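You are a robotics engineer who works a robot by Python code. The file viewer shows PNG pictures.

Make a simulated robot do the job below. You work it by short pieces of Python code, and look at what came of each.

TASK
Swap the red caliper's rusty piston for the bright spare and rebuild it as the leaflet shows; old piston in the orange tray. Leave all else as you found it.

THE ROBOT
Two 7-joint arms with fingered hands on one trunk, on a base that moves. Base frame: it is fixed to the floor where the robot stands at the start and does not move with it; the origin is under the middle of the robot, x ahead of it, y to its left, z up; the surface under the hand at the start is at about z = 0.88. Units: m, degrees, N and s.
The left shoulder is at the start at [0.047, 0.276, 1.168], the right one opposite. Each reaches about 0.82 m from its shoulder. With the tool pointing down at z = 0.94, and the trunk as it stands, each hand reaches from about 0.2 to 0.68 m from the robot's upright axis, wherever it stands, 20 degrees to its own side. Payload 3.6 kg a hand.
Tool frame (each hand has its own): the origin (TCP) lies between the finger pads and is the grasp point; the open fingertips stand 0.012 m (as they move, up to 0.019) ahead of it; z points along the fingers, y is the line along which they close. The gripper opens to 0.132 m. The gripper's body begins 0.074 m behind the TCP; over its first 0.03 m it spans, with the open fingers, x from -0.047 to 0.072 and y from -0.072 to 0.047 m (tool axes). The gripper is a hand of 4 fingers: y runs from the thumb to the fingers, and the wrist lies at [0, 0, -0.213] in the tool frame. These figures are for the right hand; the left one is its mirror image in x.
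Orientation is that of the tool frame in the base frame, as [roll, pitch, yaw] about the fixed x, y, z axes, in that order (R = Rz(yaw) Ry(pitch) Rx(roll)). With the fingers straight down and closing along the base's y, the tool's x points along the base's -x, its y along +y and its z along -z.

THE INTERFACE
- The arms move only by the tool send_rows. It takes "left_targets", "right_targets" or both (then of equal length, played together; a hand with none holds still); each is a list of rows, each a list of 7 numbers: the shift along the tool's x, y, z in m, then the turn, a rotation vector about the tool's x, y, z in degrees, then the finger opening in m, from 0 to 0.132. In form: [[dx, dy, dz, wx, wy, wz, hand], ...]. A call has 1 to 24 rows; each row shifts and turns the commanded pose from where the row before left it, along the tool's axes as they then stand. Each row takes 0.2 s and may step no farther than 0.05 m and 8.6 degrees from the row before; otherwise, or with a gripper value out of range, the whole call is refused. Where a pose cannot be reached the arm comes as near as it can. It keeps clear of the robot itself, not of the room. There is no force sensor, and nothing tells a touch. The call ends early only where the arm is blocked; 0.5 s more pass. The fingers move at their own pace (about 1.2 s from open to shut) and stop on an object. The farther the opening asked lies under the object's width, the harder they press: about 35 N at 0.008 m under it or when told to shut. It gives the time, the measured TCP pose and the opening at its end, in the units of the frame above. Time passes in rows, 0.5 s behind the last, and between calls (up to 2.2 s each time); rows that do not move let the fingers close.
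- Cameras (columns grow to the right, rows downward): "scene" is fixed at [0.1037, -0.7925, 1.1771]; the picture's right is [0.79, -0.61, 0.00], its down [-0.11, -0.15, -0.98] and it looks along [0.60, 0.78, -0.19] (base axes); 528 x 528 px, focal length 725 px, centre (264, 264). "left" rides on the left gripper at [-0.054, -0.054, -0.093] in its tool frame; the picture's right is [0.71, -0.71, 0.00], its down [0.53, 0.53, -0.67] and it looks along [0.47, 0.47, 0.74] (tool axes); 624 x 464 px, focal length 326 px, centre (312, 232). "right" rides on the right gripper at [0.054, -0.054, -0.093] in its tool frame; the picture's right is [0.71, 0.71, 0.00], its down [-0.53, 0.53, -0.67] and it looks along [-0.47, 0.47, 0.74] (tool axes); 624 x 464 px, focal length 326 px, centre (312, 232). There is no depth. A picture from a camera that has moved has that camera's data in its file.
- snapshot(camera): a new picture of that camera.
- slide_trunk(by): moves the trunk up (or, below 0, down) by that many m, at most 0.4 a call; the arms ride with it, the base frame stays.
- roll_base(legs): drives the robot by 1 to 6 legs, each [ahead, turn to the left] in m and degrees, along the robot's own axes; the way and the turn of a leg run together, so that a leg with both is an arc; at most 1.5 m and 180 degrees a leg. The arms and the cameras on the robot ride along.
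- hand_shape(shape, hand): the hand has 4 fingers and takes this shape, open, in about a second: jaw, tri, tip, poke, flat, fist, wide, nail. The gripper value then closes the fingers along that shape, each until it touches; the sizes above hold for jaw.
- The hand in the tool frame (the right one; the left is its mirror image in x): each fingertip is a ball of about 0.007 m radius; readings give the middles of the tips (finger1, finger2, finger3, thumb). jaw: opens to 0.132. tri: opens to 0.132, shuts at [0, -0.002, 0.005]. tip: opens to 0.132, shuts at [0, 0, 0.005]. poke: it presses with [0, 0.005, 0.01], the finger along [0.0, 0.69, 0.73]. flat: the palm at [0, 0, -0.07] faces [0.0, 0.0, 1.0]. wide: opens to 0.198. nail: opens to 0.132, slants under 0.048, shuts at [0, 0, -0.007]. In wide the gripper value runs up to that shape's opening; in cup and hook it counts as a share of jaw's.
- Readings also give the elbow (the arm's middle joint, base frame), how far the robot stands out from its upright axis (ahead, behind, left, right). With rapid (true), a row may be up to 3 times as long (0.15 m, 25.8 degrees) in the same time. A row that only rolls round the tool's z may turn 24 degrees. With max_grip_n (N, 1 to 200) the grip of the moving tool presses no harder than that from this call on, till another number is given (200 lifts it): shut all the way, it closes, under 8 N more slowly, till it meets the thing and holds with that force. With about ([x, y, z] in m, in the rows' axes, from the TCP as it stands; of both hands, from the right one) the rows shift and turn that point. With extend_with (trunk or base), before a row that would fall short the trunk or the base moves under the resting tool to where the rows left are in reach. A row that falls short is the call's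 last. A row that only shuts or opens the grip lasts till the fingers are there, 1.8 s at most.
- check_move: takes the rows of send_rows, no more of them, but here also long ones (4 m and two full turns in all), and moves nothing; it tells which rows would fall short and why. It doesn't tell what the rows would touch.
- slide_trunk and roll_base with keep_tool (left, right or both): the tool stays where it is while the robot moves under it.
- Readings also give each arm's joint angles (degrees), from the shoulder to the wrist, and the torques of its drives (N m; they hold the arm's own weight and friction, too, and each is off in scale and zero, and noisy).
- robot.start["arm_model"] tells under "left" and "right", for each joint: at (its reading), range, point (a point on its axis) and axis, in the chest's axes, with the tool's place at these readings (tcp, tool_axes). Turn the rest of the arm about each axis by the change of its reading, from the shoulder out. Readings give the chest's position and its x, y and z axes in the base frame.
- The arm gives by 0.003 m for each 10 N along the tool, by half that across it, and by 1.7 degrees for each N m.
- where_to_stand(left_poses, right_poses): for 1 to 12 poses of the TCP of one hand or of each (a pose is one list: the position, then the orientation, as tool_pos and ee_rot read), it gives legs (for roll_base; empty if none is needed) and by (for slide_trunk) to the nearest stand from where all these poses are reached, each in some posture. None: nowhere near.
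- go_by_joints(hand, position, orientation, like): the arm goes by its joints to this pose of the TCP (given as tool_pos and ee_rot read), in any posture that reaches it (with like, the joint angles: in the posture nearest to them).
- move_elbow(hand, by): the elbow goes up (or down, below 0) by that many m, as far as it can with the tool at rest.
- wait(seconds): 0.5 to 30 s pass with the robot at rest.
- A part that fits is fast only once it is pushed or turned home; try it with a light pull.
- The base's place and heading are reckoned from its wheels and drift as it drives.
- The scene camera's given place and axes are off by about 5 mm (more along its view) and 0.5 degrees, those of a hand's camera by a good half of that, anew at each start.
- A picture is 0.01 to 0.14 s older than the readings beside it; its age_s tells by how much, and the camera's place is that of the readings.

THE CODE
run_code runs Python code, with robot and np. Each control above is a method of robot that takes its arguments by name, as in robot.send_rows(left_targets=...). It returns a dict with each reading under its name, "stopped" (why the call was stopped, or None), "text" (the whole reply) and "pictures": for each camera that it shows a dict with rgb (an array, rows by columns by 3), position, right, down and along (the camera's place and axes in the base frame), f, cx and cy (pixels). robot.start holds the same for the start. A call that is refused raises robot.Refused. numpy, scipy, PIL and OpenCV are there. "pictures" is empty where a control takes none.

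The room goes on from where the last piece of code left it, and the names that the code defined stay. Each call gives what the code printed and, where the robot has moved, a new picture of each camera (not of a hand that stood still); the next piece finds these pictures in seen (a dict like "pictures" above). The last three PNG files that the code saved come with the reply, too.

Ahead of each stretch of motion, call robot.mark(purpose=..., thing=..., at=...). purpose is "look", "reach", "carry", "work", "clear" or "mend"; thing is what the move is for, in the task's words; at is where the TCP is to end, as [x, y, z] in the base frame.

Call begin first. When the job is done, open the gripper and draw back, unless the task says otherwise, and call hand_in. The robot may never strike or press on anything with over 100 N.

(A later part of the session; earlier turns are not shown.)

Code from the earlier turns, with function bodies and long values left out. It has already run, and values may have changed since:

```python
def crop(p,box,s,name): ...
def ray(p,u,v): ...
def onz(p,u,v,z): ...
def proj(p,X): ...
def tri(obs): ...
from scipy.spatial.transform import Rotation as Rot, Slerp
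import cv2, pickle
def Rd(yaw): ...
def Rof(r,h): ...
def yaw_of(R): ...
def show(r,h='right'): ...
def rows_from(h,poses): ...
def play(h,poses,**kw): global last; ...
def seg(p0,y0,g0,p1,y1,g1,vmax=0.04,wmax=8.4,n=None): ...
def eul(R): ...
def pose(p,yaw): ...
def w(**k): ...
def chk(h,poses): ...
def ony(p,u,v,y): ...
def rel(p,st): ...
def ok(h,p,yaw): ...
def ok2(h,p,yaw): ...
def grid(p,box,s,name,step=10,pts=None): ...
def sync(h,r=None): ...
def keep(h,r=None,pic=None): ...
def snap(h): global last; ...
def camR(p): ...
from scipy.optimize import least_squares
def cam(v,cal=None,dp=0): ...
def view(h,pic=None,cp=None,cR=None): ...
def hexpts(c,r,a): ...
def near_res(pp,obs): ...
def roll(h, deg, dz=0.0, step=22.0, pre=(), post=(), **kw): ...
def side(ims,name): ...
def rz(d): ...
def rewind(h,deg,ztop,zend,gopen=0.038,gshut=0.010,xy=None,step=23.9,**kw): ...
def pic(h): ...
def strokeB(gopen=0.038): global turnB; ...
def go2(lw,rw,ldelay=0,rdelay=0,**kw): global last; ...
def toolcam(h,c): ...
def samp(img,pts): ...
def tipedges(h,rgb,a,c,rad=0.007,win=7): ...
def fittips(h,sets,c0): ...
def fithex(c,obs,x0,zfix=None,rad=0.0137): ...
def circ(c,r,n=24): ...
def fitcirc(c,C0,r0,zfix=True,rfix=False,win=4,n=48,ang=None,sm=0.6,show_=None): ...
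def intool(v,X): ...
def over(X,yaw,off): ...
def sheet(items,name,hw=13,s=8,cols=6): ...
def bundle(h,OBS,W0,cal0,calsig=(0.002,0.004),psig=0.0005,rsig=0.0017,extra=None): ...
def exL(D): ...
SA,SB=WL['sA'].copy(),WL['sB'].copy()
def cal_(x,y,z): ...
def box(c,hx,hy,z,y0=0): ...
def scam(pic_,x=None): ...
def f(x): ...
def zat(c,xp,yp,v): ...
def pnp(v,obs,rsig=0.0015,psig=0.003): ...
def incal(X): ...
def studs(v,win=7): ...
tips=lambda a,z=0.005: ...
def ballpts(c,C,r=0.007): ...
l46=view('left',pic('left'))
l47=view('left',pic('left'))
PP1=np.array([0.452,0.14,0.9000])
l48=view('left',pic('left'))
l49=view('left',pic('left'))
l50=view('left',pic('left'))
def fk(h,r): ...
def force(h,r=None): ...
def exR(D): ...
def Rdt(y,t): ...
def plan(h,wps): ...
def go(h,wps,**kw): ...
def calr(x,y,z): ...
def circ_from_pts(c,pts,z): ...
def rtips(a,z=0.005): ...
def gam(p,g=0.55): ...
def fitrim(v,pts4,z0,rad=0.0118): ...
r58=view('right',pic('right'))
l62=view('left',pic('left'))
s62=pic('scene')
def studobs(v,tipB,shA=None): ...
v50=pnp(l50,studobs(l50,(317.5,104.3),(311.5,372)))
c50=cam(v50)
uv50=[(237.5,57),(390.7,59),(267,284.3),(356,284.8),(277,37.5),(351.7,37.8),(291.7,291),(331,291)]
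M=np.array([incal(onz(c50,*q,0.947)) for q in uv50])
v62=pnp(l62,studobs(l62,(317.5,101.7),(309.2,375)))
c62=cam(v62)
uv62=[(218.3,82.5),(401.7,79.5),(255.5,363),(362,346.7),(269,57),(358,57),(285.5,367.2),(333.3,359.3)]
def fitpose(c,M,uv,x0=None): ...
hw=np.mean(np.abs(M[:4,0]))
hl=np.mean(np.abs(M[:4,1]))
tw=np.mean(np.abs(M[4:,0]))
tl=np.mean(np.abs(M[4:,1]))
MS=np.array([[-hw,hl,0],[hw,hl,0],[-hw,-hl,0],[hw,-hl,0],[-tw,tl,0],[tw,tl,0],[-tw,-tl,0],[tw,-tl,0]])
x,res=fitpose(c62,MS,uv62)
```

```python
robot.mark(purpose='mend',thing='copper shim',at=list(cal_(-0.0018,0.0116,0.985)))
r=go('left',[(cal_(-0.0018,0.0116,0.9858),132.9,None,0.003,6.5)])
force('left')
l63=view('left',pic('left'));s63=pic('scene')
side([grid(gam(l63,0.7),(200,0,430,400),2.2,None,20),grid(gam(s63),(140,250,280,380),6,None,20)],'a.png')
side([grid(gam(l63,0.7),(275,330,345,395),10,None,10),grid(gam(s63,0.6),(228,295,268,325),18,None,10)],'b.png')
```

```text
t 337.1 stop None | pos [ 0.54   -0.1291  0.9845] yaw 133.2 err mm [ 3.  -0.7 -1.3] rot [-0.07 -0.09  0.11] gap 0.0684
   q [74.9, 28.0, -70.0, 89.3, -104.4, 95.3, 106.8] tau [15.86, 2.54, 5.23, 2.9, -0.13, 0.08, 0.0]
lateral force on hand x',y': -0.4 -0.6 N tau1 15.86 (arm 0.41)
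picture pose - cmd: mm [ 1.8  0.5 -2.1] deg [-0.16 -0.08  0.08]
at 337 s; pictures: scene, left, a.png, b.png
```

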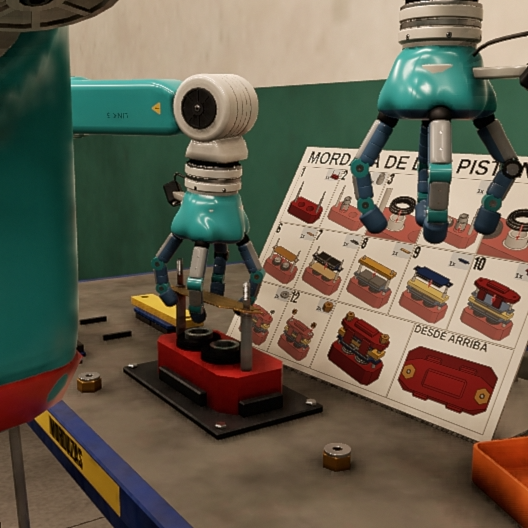

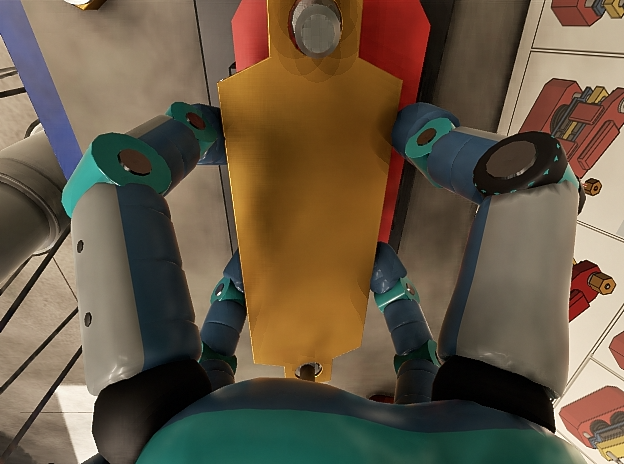

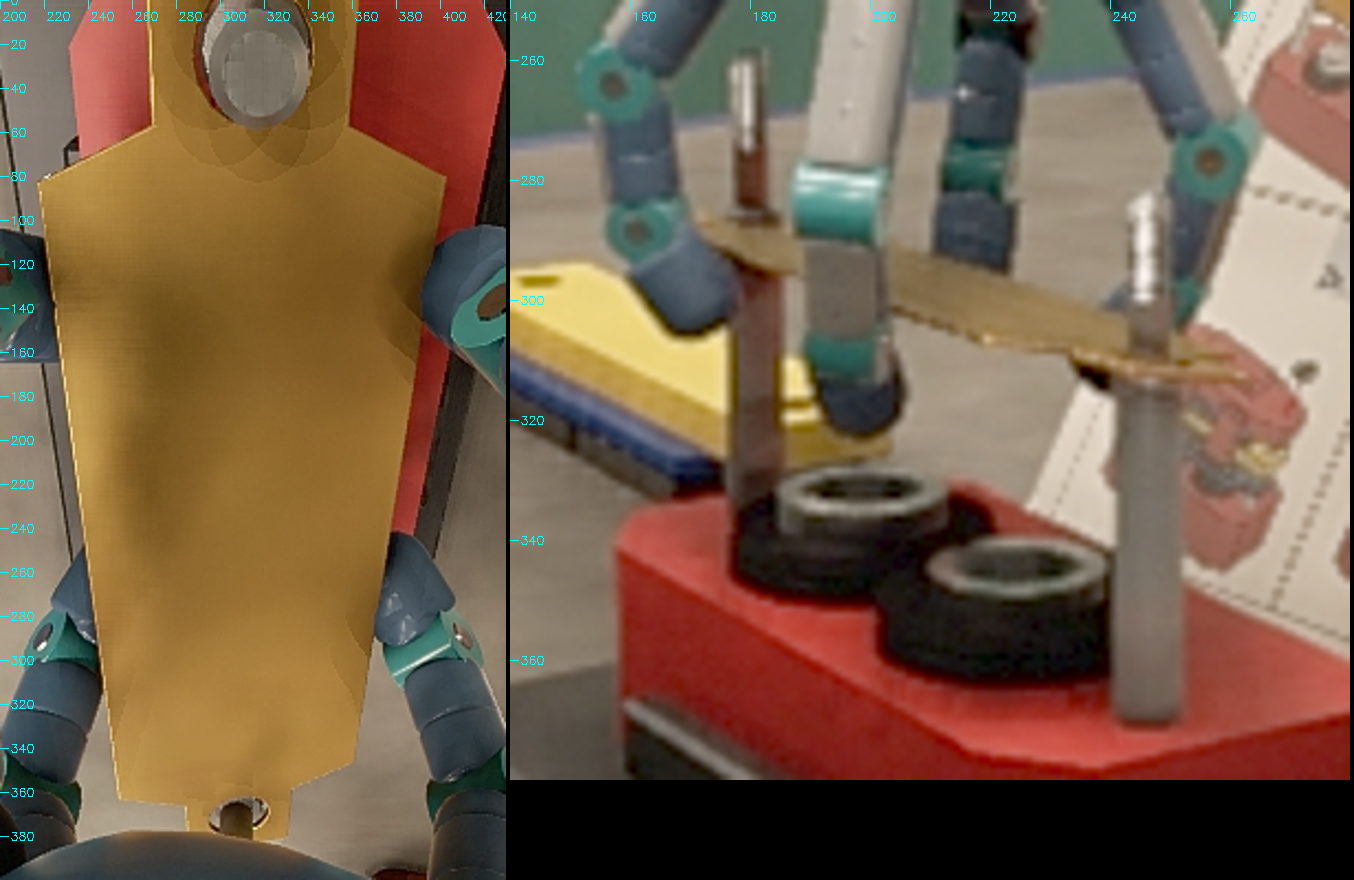

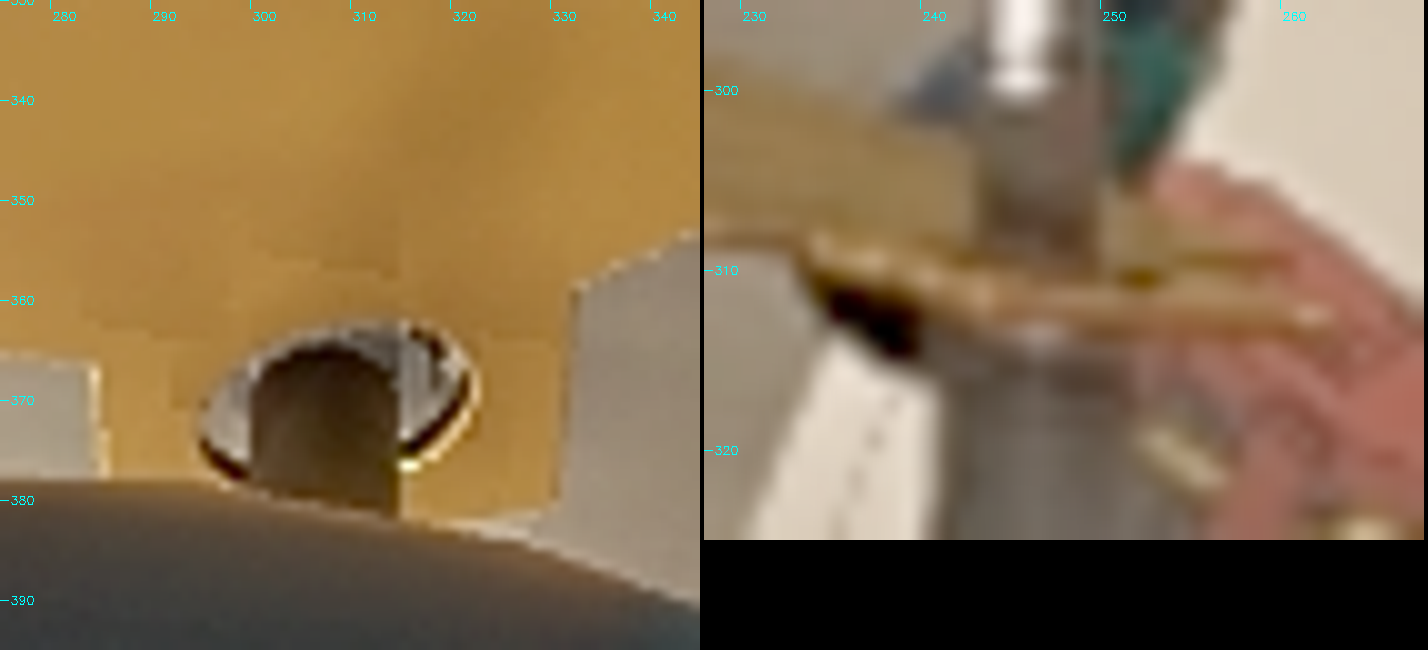

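```python
def corners(c,uv,win=4):
    g=cv2.cvtColor(c['rgb'],cv2.COLOR_RGB2LAB)[:,:,2].astype(np.float32)
    p=np.array(uv,np.float32).reshape(-1,1,2)-0.5
    q=cv2.cornerSubPix(g,p.copy(),(win,win),(-1,-1),(3,30,0.01));return q.reshape(-1,2)+0.5
v63=pnp(l63,studobs(l63,(317.5,34.5),(307.6,371.2)))
c63=cam(v63)
uv63=[(217.5,82.5),(402.5,80),(254,363),(361.3,346.5),(269,57),(358.3,57),(284.7,366.7),(332.3,359)]
x,res=fitpose(c63,MS,uv63);print(x[:3].round(4),np.degrees(x[3:]).round(1),res)
print('holes',(Rot.from_rotvec(x[3:]).apply([[0,0.0729,0],[0,-0.0729,0]])+x[:3]).round(4))
ringA=circ(np.r_[SA[:2],0.9927],0.0035,24);ringA2=circ(np.r_[SA[:2],0.9905],0.006,24)
side([grid(gam(l63,0.7),(275,340,345,395),11,None,10,proj(c63,np.r_[ringA,ringA2])),grid(gam(l63,0.7),(270,0,360,80),8,None,10,proj(c63,np.r_[circ(np.r_[SB[:2],1.0223],0.00275,24),circ(np.r_[SB[:2],0.9905],0.006,24)]))],'a.png')
```

```text
hand - cmd: x',y',z mm [ 3.8  -0.12 -2.28] deg [ 0.   -0.    0.03] res [-0.   0.   0.1 -0. ]
[ 3.000e-04 -8.000e-04  9.896e-01] [-1.9 10.5 -0. ] [-0.2  0.2 -0.   0.3  0.2  0.2 -0.3  0.4  0.5 -0.3 -0.3 -0.3 -0.2 -0.3
  0.4 -0.2]
holes [[ 1.000e-04  7.210e-02  9.872e-01]
 [ 5.000e-04 -7.360e-02  9.920e-01]]
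at 337 s; pictures: a.png
```

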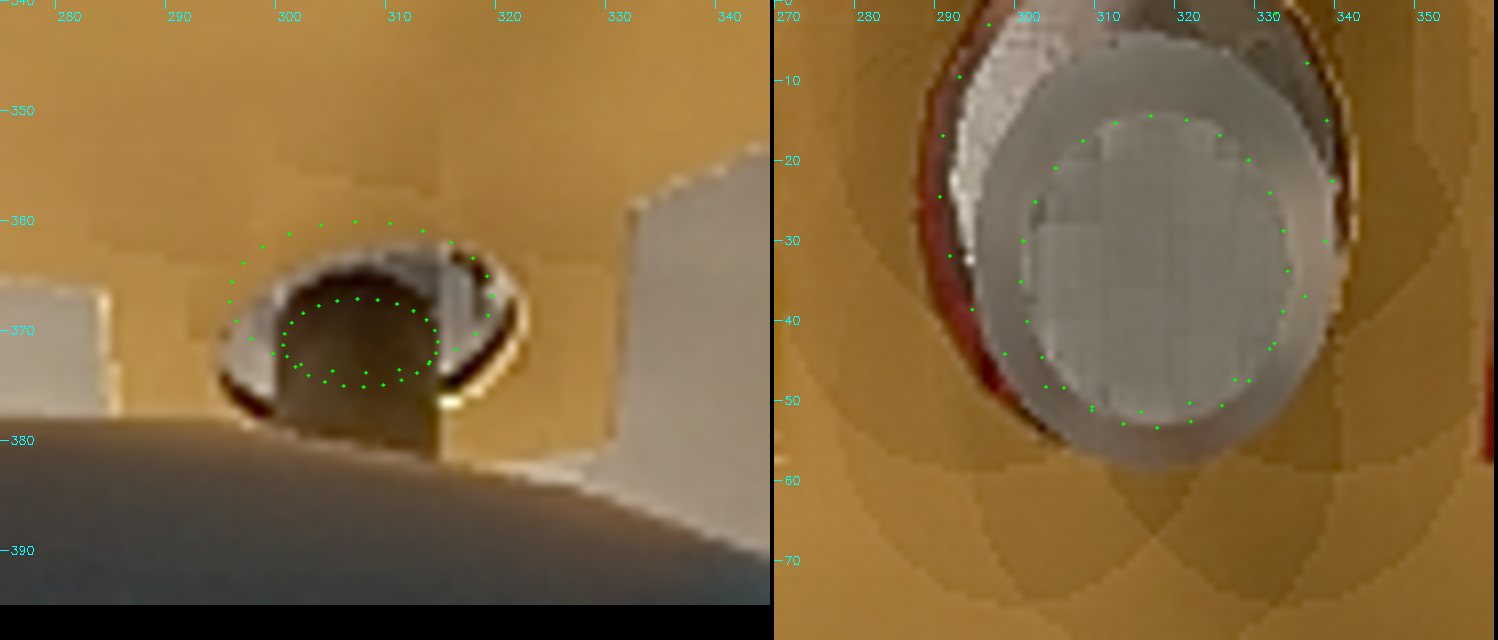

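```python
robot.mark(purpose='carry',thing='copper shim',at=list(cal_(-0.0022,0.0124,0.95)))
r=go('left',[(cal_(-0.0022,0.0124,0.984),None,None,0.002),(cal_(-0.0022,0.0124,0.974),None,None,0.002)])
force('left')
l64=view('left',pic('left'));s64=pic('scene')
side([grid(gam(l64,0.7),(200,0,430,400),2.2,None,20),grid(gam(s64),(140,250,280,380),6,None,20)],'a.png')
```

```text
t 338.9 stop None | pos [ 0.5379 -0.128   0.9707] yaw 133.1 err mm [ 1.2 -0.4 -3.3] rot [ 0.   -0.03  0.01] gap 0.0676
   q [73.9, 27.9, -70.8, 89.1, -105.4, 94.3, 106.7] tau [15.07, 2.19, 5.38, 3.28, 0.23, 0.18, 0.04]
lateral force on hand x',y': 1.4 -0.2 N tau1 15.07 (arm 0.41)
picture pose - cmd: mm [ 0.6  0.8 -3.1] deg [-0.18  0.01  0.05]
at 339 s; pictures: scene, left, a.png
```

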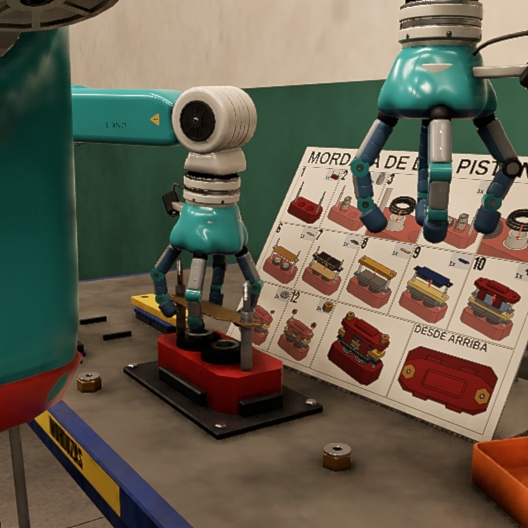

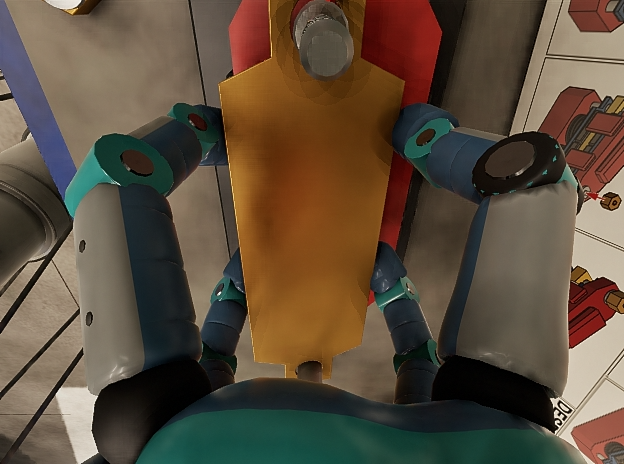

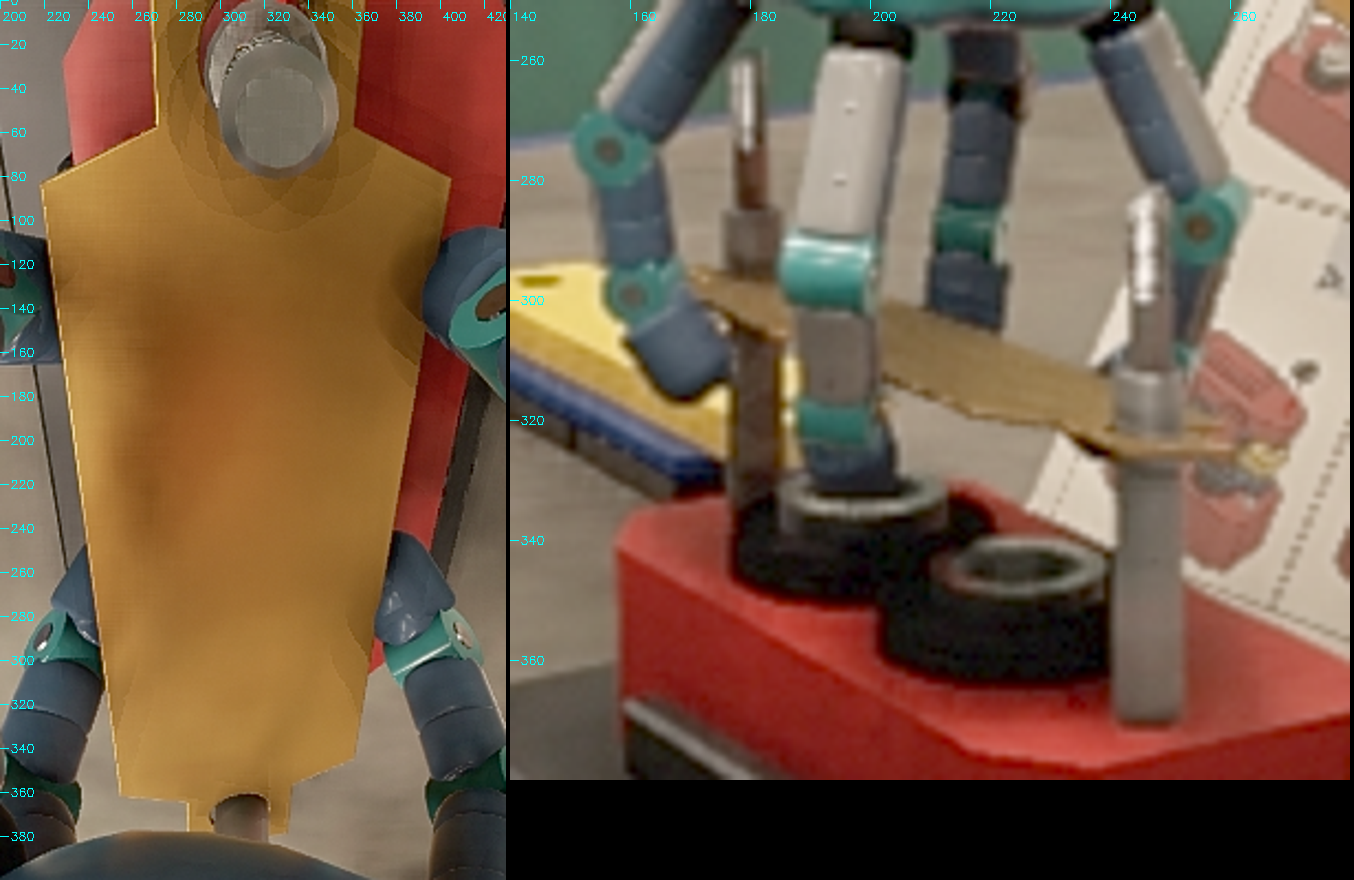

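```python
robot.mark(purpose='carry',thing='copper shim',at=list(cal_(-0.0012,0.0122,0.948)))
r=go('left',[(cal_(-0.0012,0.0122,0.965),None,None,0.004),(cal_(-0.0012,0.0122,0.948),None,None,0.004,5.5)])
force('left')
l65=view('left',pic('left'));s65=pic('scene')
robot.mark(purpose='clear',thing='copper shim',at=list(cal_(-0.0012,0.0125,0.975)))
r=go('left',[(None,None,0.078),(None,None,0.086),(None,None,0.094),(None,None,0.094),(cal_(-0.0012,0.013,0.975),132.3,None,0.014,0)])
l66=view('left',pic('left'));s66=pic('scene')
side([grid(gam(l50,0.7),(200,0,430,400),2.2,None,20),grid(gam(l66,0.7),(200,0,430,400),2.2,None,20)],'a.png')
side([grid(gam(s65),(140,280,280,380),5,None,20),grid(gam(s66),(140,280,280,380),5,None,20)],'b.png')
```

```text
t 340.8 stop None | pos [ 0.5385 -0.1294  0.9501] yaw 132.8 err mm [ 0.8 -1.6  2.1] rot [-0.26  0.1  -0.22] gap 0.0677
   q [71.9, 27.1, -71.7, 87.4, -106.8, 91.6, 105.2] tau [11.56, 1.88, 3.73, 1.83, -0.63, -0.55, 0.11]
lateral force on hand x',y': -3.9 0.7 N tau1 11.56 (arm 0.42)
picture pose - cmd: mm [ 0.2 -0.7  2. ] deg [-0.32  0.17 -0.26]
t 343.2 stop None | pos [ 0.5398 -0.1276  0.972 ] yaw 132.3 err mm [ 2.1 -0.6 -3. ] rot [ 0.21 -0.08 -0.  ] gap 0.0944
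   q [71.5, 30.6, -68.0, 90.2, -103.5, 90.4, 103.5] tau [15.27, 3.2, 5.5, 2.47, 0.02, 0.07, -0.03]
picture pose - cmd: mm [ 1.  -0.7 -3.5] deg [0.06 0.04 0.09]
at 343 s; pictures: scene, left, a.png, b.png
```

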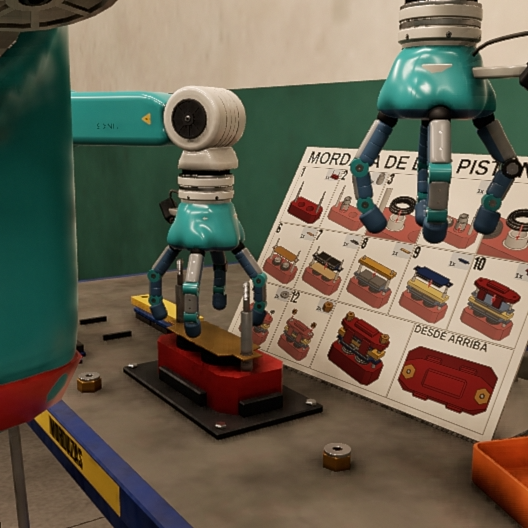

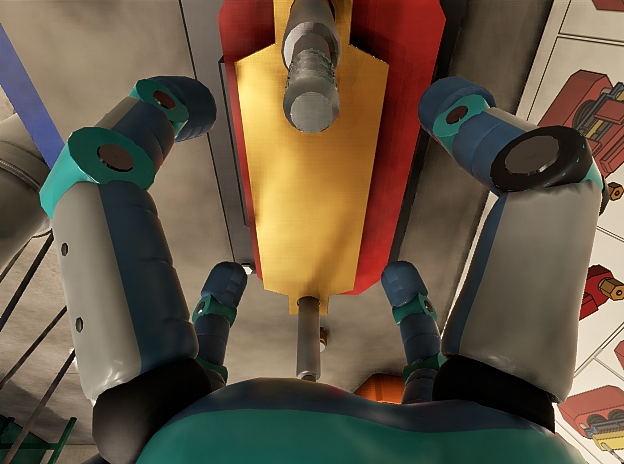

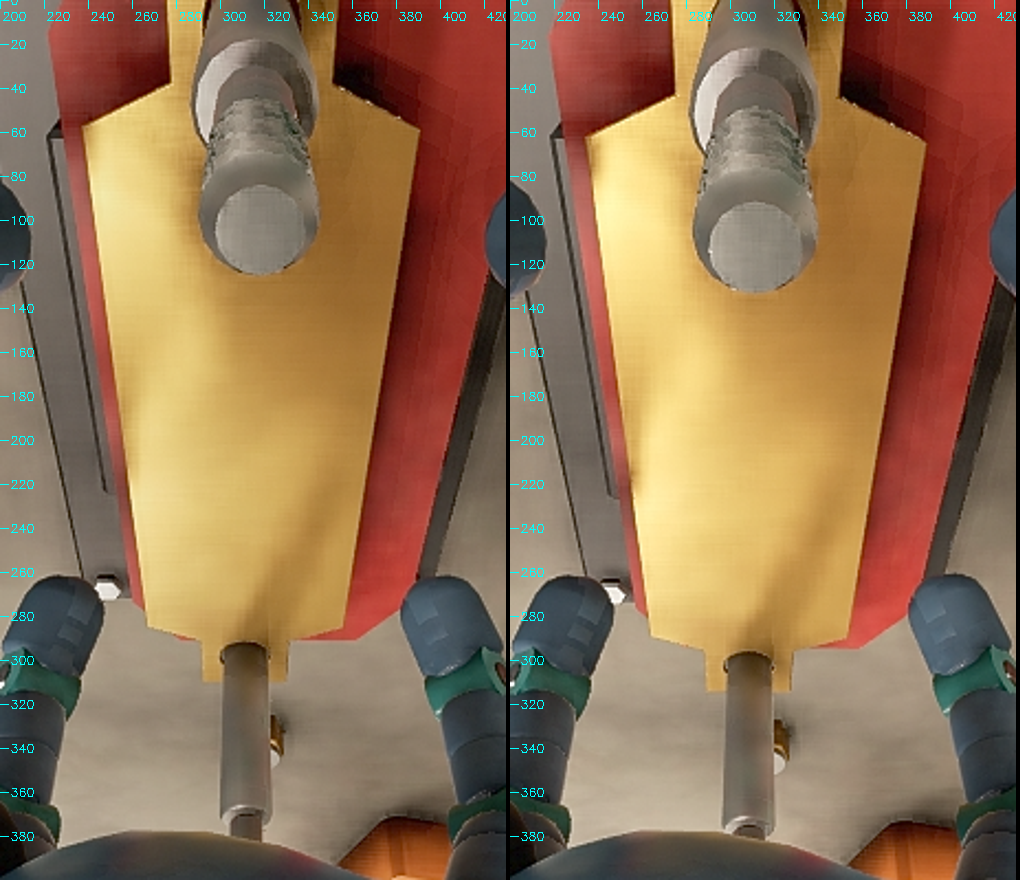

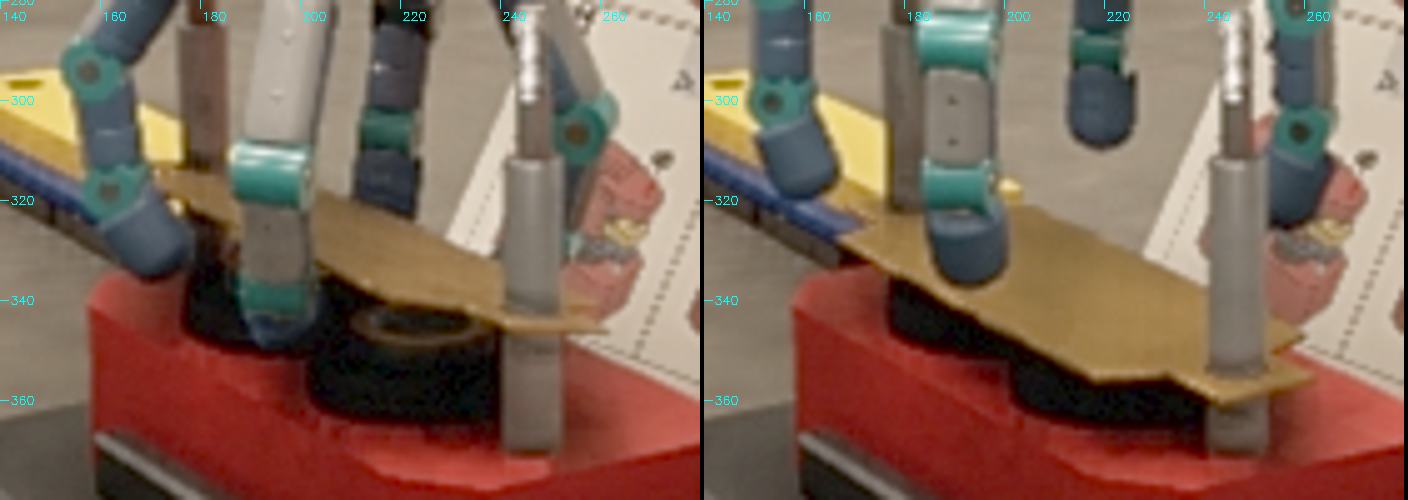

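```python
for nm_ in ['l45','l46','l47','l48','l49']:
    v_=globals()[nm_];print(nm_,v_['cp'].round(4),incal(v_['cp']))
robot.mark(purpose='reach',thing='lower pad',at=list(PP1))
r=go('left',[(cal_(-0.0012,0.013,1.045),132,0.092,0.035),([0.51,-0.04,1.05],None,None,0.045),(PP1+[0.008,-0.03,0.07],None,None,0.045),(l49['cp'],None,None,0.025)])
l67=view('left',pic('left'))
side([grid(gam(l49,0.7),(180,0,450,400),2.3,None,20),grid(gam(l67,0.7),(180,0,450,400),2.3,None,20)],'a.png')
side([grid(gam(l46,0.7),(180,0,450,400),1.8,None,20),grid(gam(l47,0.7),(180,0,450,400),1.8,None,20),grid(gam(l48,0.7),(180,0,450,400),1.8,None,20)],'b.png')
```

```text
l45 [ 0.5366 -0.1252  0.966 ] [-0.0024  0.0148  0.966 ]
l46 [ 0.5366 -0.1252  0.966 ] [-0.0024  0.0148  0.966 ]
l47 [ 0.5366 -0.1252  0.978 ] [-0.0024  0.0148  0.978 ]
l48 [0.452  0.14   0.8978] [-0.1009  0.2751  0.8978]
l49 [0.452  0.14   0.9228] [-0.1009  0.2751  0.9228]
t 346.0 stop None | pos [0.4528 0.1398 0.9195] yaw 132.0 err mm [ 0.8 -0.2 -3.3] rot [-0.01 -0.14  0.  ] gap 0.0904
   q [48.5, 70.3, -61.8, 105.7, -102.8, 77.3, 76.9] tau [11.64, 6.28, 5.45, 2.74, -0.09, -0.07, 0.08]
picture pose - cmd: mm [ 0.   0.7 -3.5] deg [-0.02 -0.03 -0.04]
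at 346 s; pictures: scene, left, a.png, b.png
```

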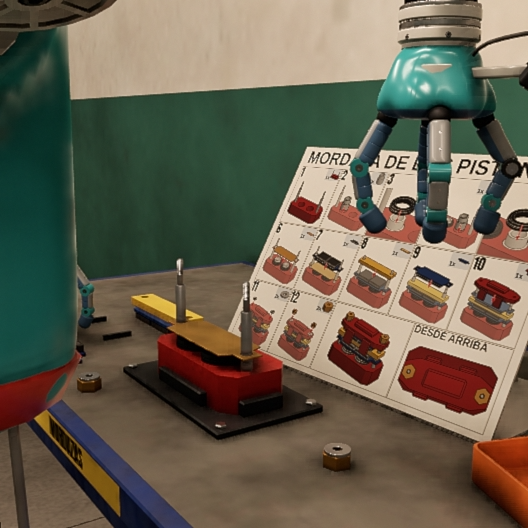

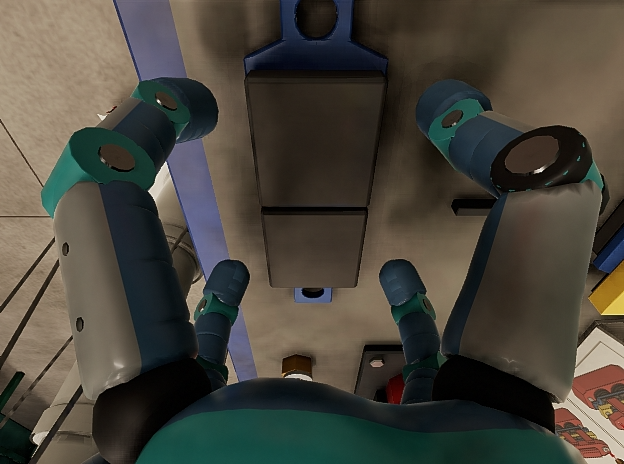

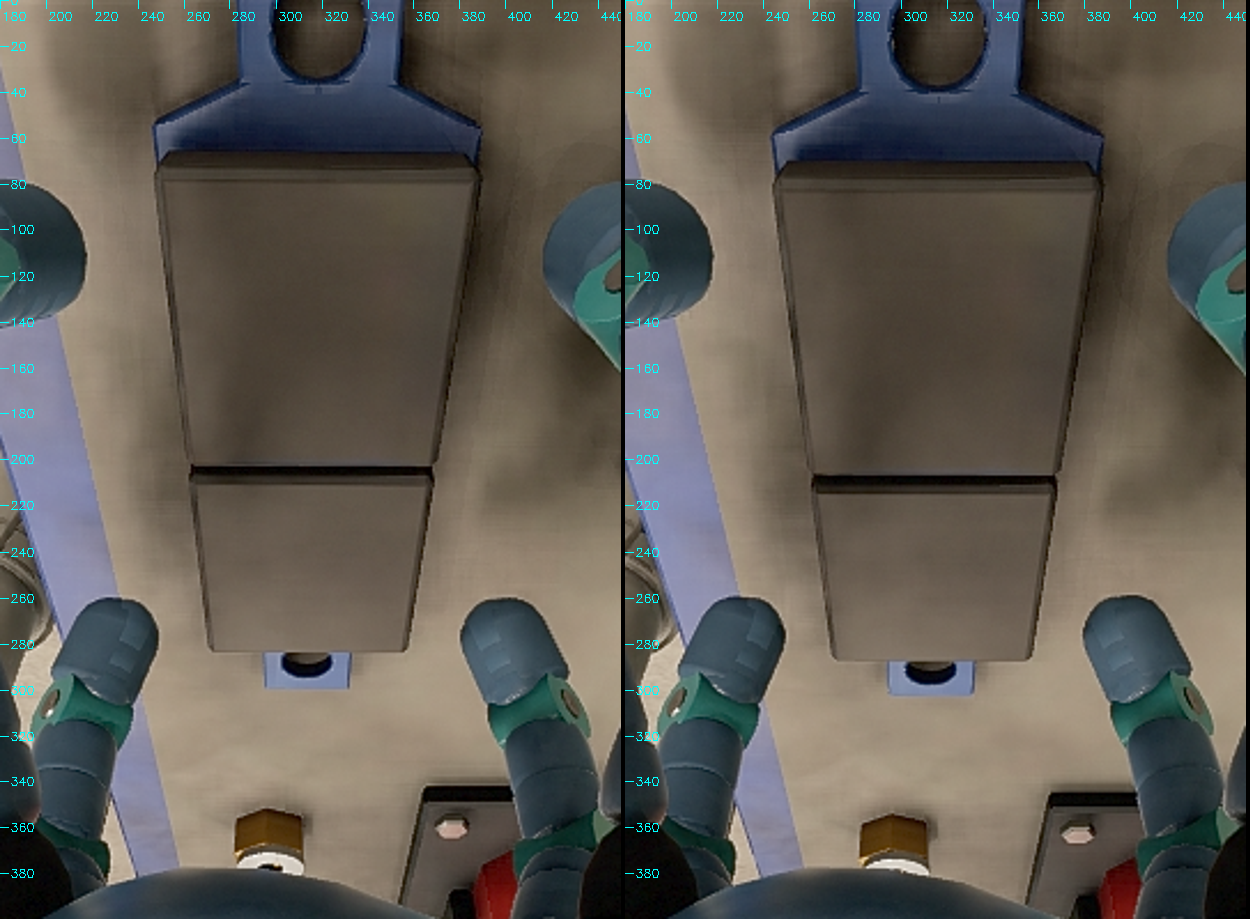

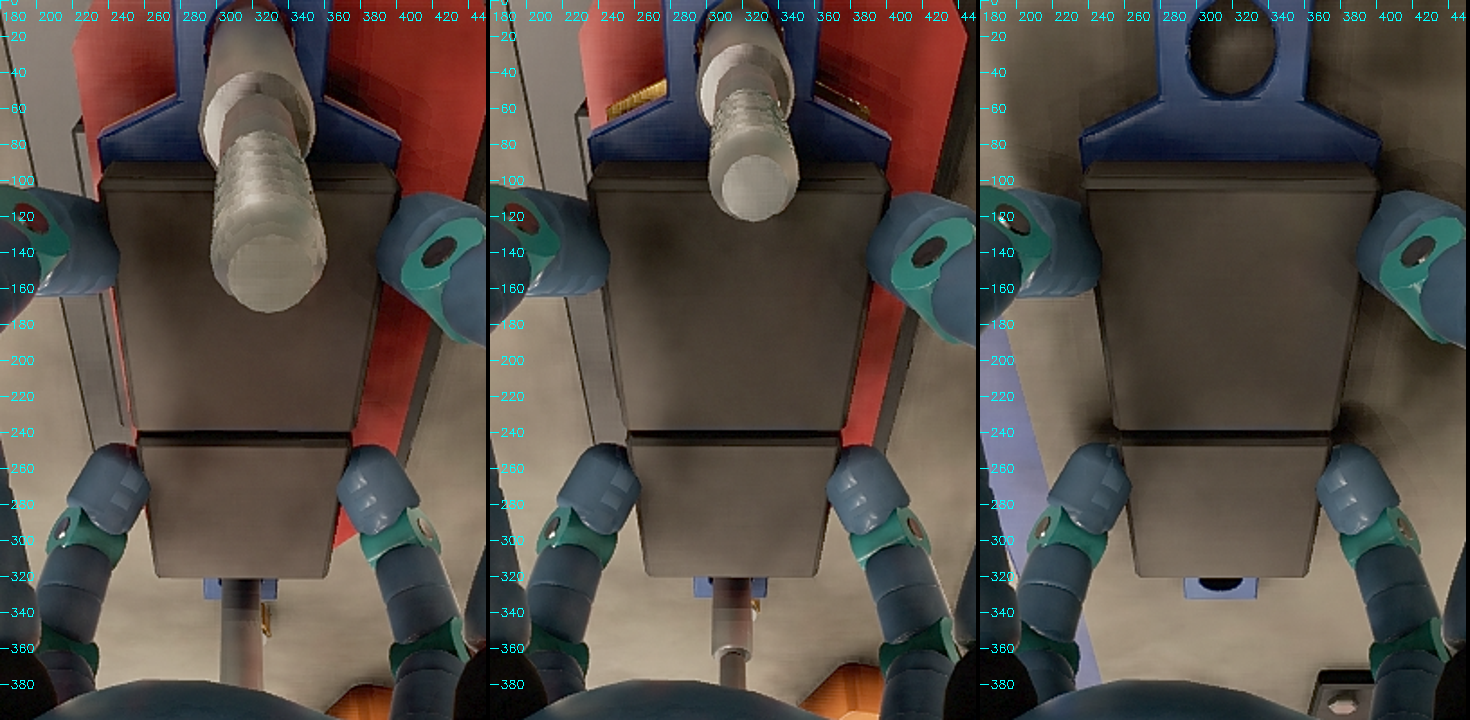

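```python
PP1g=PP1+[-0.0004,-0.0005,0.003]
robot.mark(purpose='reach',thing='lower pad',at=list(PP1g))
r=go('left',[(PP1g+[0,0,0.006],None,0.088,0.012),(PP1g,None,None,0.006)])
r=go('left',[(None,None,0.064),(None,None,0.064)],max_grip_n=14)
l68=view('left',pic('left'))
side([grid(gam(l48,0.7),(180,0,450,400),2.3,None,20),grid(gam(l68,0.7),(180,0,450,400),2.3,None,20)],'a.png')
```

```text
t 347.1 stop None | pos [0.4528 0.1389 0.897 ] yaw 132.0 err mm [ 1.2 -0.6 -3.8] rot [-0.01 -0.14  0.  ] gap 0.0871
   q [47.0, 68.5, -62.8, 103.7, -104.8, 75.5, 76.5] tau [10.98, 7.21, 5.77, 3.07, -0.13, -0.14, 0.12]
t 348.2 stop None | pos [0.4521 0.1385 0.8981] yaw 132.0 err mm [ 0.5 -1.  -2.7] rot [ 0.07 -0.07  0.  ] gap 0.0682
   q [47.0, 68.5, -62.8, 103.8, -104.9, 75.4, 76.6] tau [12.09, 6.86, 6.23, 3.09, -0.19, -0.02, 0.01]
picture pose - cmd: mm [ 0.5  0.8 -3.1] deg [-0.07  0.02 -0.15]
at 348 s; pictures: scene, left, a.png
```

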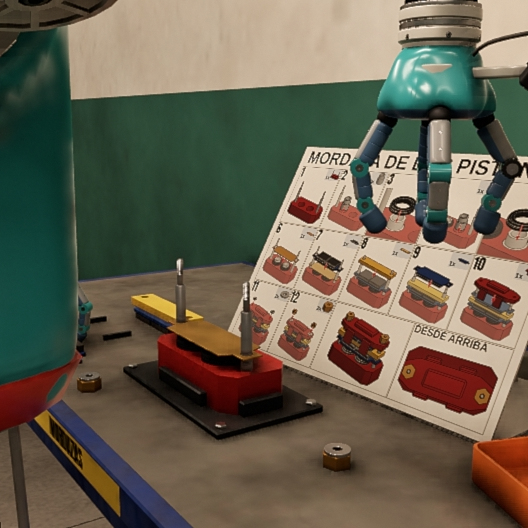

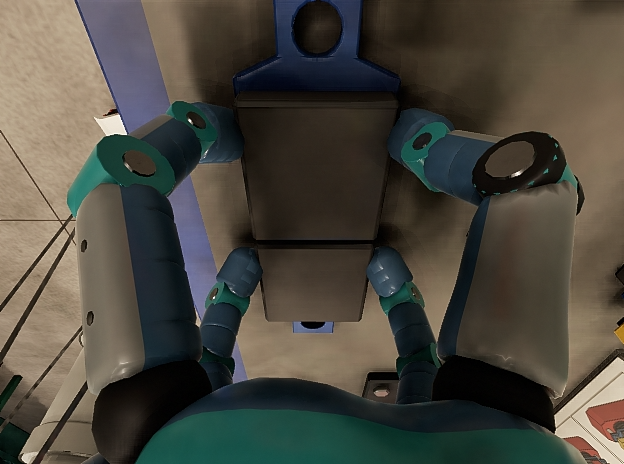

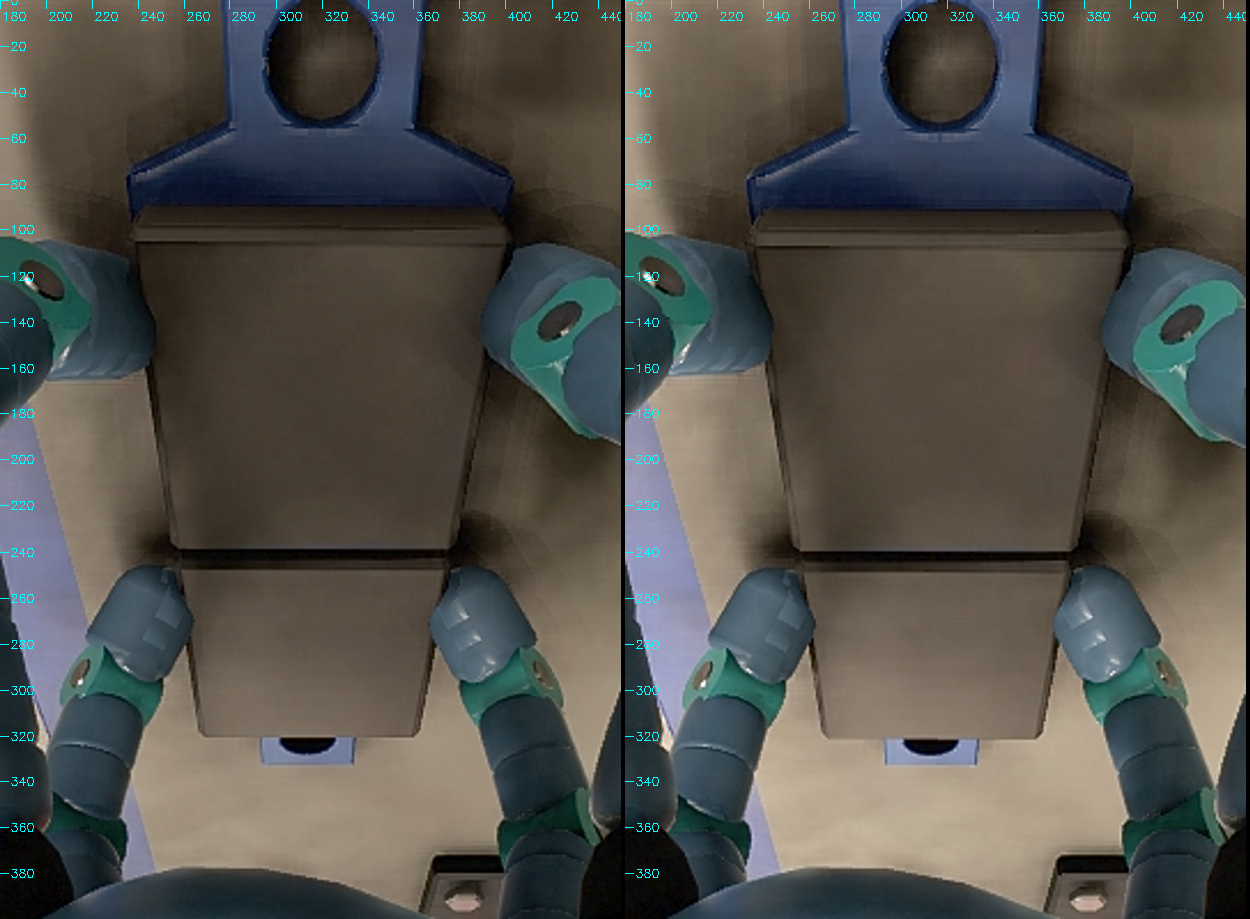

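```python
G1=cal_(-0.0026,0.0152,0.966)
robot.mark(purpose='carry',thing='lower pad',at=list(G1))
r=go('left',[(PP1g+[0,0,0.015],None,None,0.01),(PP1g+[0.012,-0.03,0.10],None,None,0.035),([0.495,0.02,1.058],None,None,0.04),(np.r_[G1[:2],1.06]+[-0.004,0.015,0],None,None,0.035),(np.r_[G1[:2],1.05],None,None,0.008)])
l69=view('left',pic('left'));s69=pic('scene');rs=pic('right')
side([grid(gam(l69,0.6),(270,0,370,80),7,None,10),grid(gam(l69,0.6),(280,305,350,385),7,None,10)],'a.png')
side([grid(gam(s69),(140,210,280,320),6,None,20),grid(gam(rs),(280,290,380,390),6,None,20)],'b.png')
```

```text
t 351.6 stop None | pos [ 0.5364 -0.1278  1.0489] yaw 132.0 err mm [-0.  -3.  -1.1] rot [ 0.13 -0.15  0.  ] gap 0.0683
   q [77.4, 33.1, -62.9, 93.2, -97.0, 97.4, 104.9] tau [17.88, 3.06, 6.48, 2.88, -0.05, -0.12, 0.09]
picture pose - cmd: mm [-0.   0.7 -1.6] deg [ 0.09  0.01 -0.09]
at 352 s; pictures: scene, left, a.png, b.png
```

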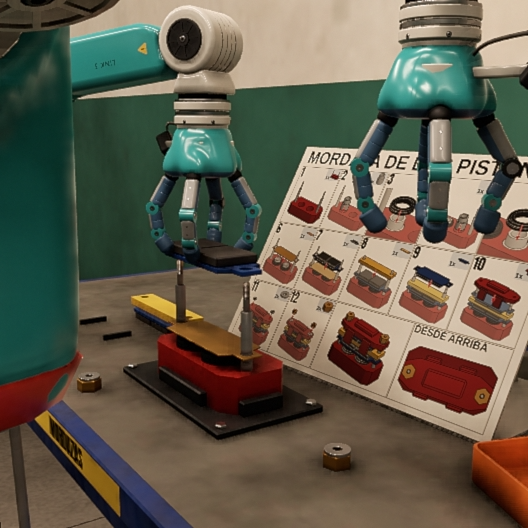

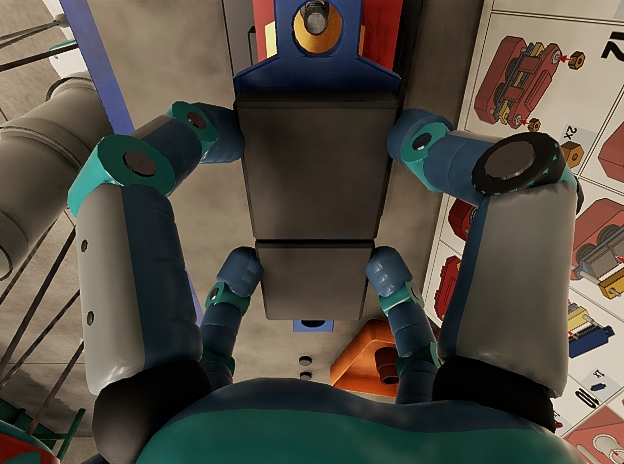

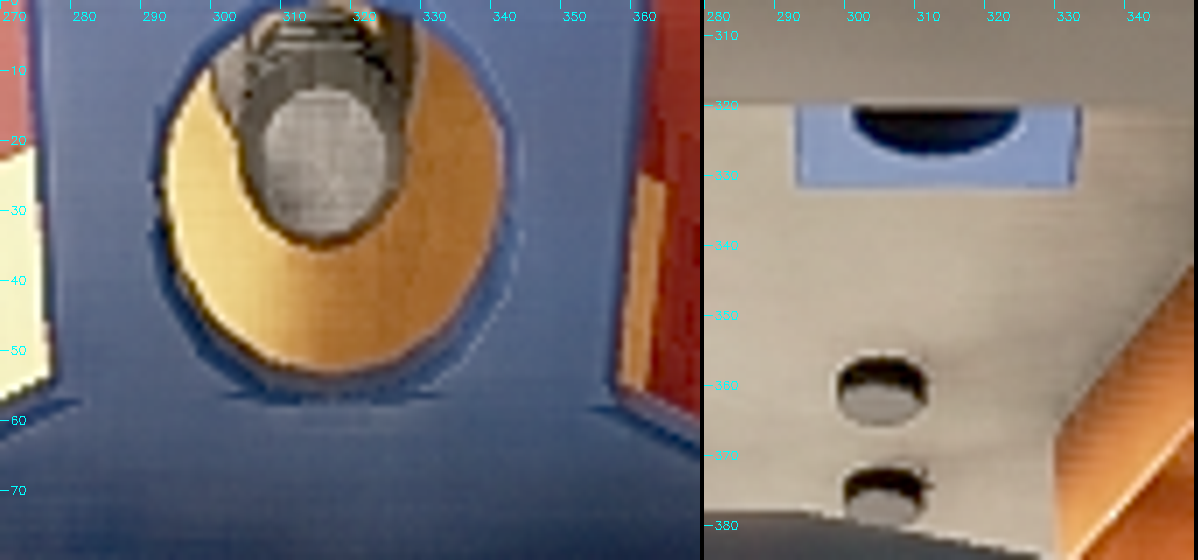

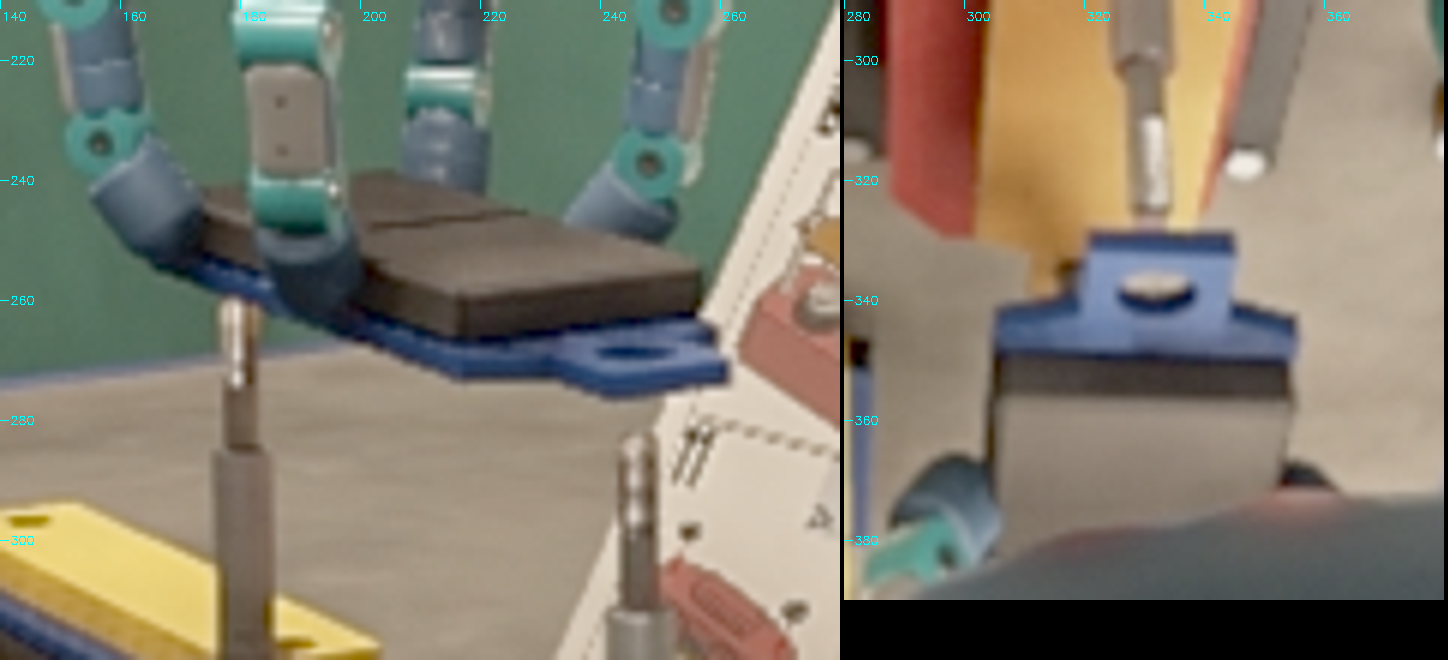

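```python
G1=cal_(-0.003,0.0152,0.966)
r=go('left',[(np.r_[G1[:2],1.015],None,None,0.006)])
force('left')
l70=view('left',pic('left'));s70=pic('scene');rs=pic('right')
side([grid(gam(l70,0.6),(270,0,370,80),7,None,10),grid(gam(l70,0.6),(280,305,350,385),7,None,10)],'a.png')
side([grid(gam(s70),(160,250,280,340),7,None,20),grid(gam(rs),(300,280,360,350),9,None,20)],'b.png')
```

```text
t 353.0 stop None | pos [ 0.537  -0.125   1.0146] yaw 131.9 err mm [ 1.  -0.2 -0.4] rot [ 0.36  0.05 -0.1 ] gap 0.0683
   q [74.6, 32.3, -65.1, 92.7, -100.0, 94.5, 104.3] tau [17.4, 2.53, 6.98, 2.67, -0.06, -0.13, 0.02]
lateral force on hand x',y': -0.6 0.4 N tau1 17.40 (arm 0.41)
picture pose - cmd: mm [-0.2  0.9 -2.2] deg [ 0.04 -0.01 -0.16]
at 353 s; pictures: scene, left, a.png, b.png
```

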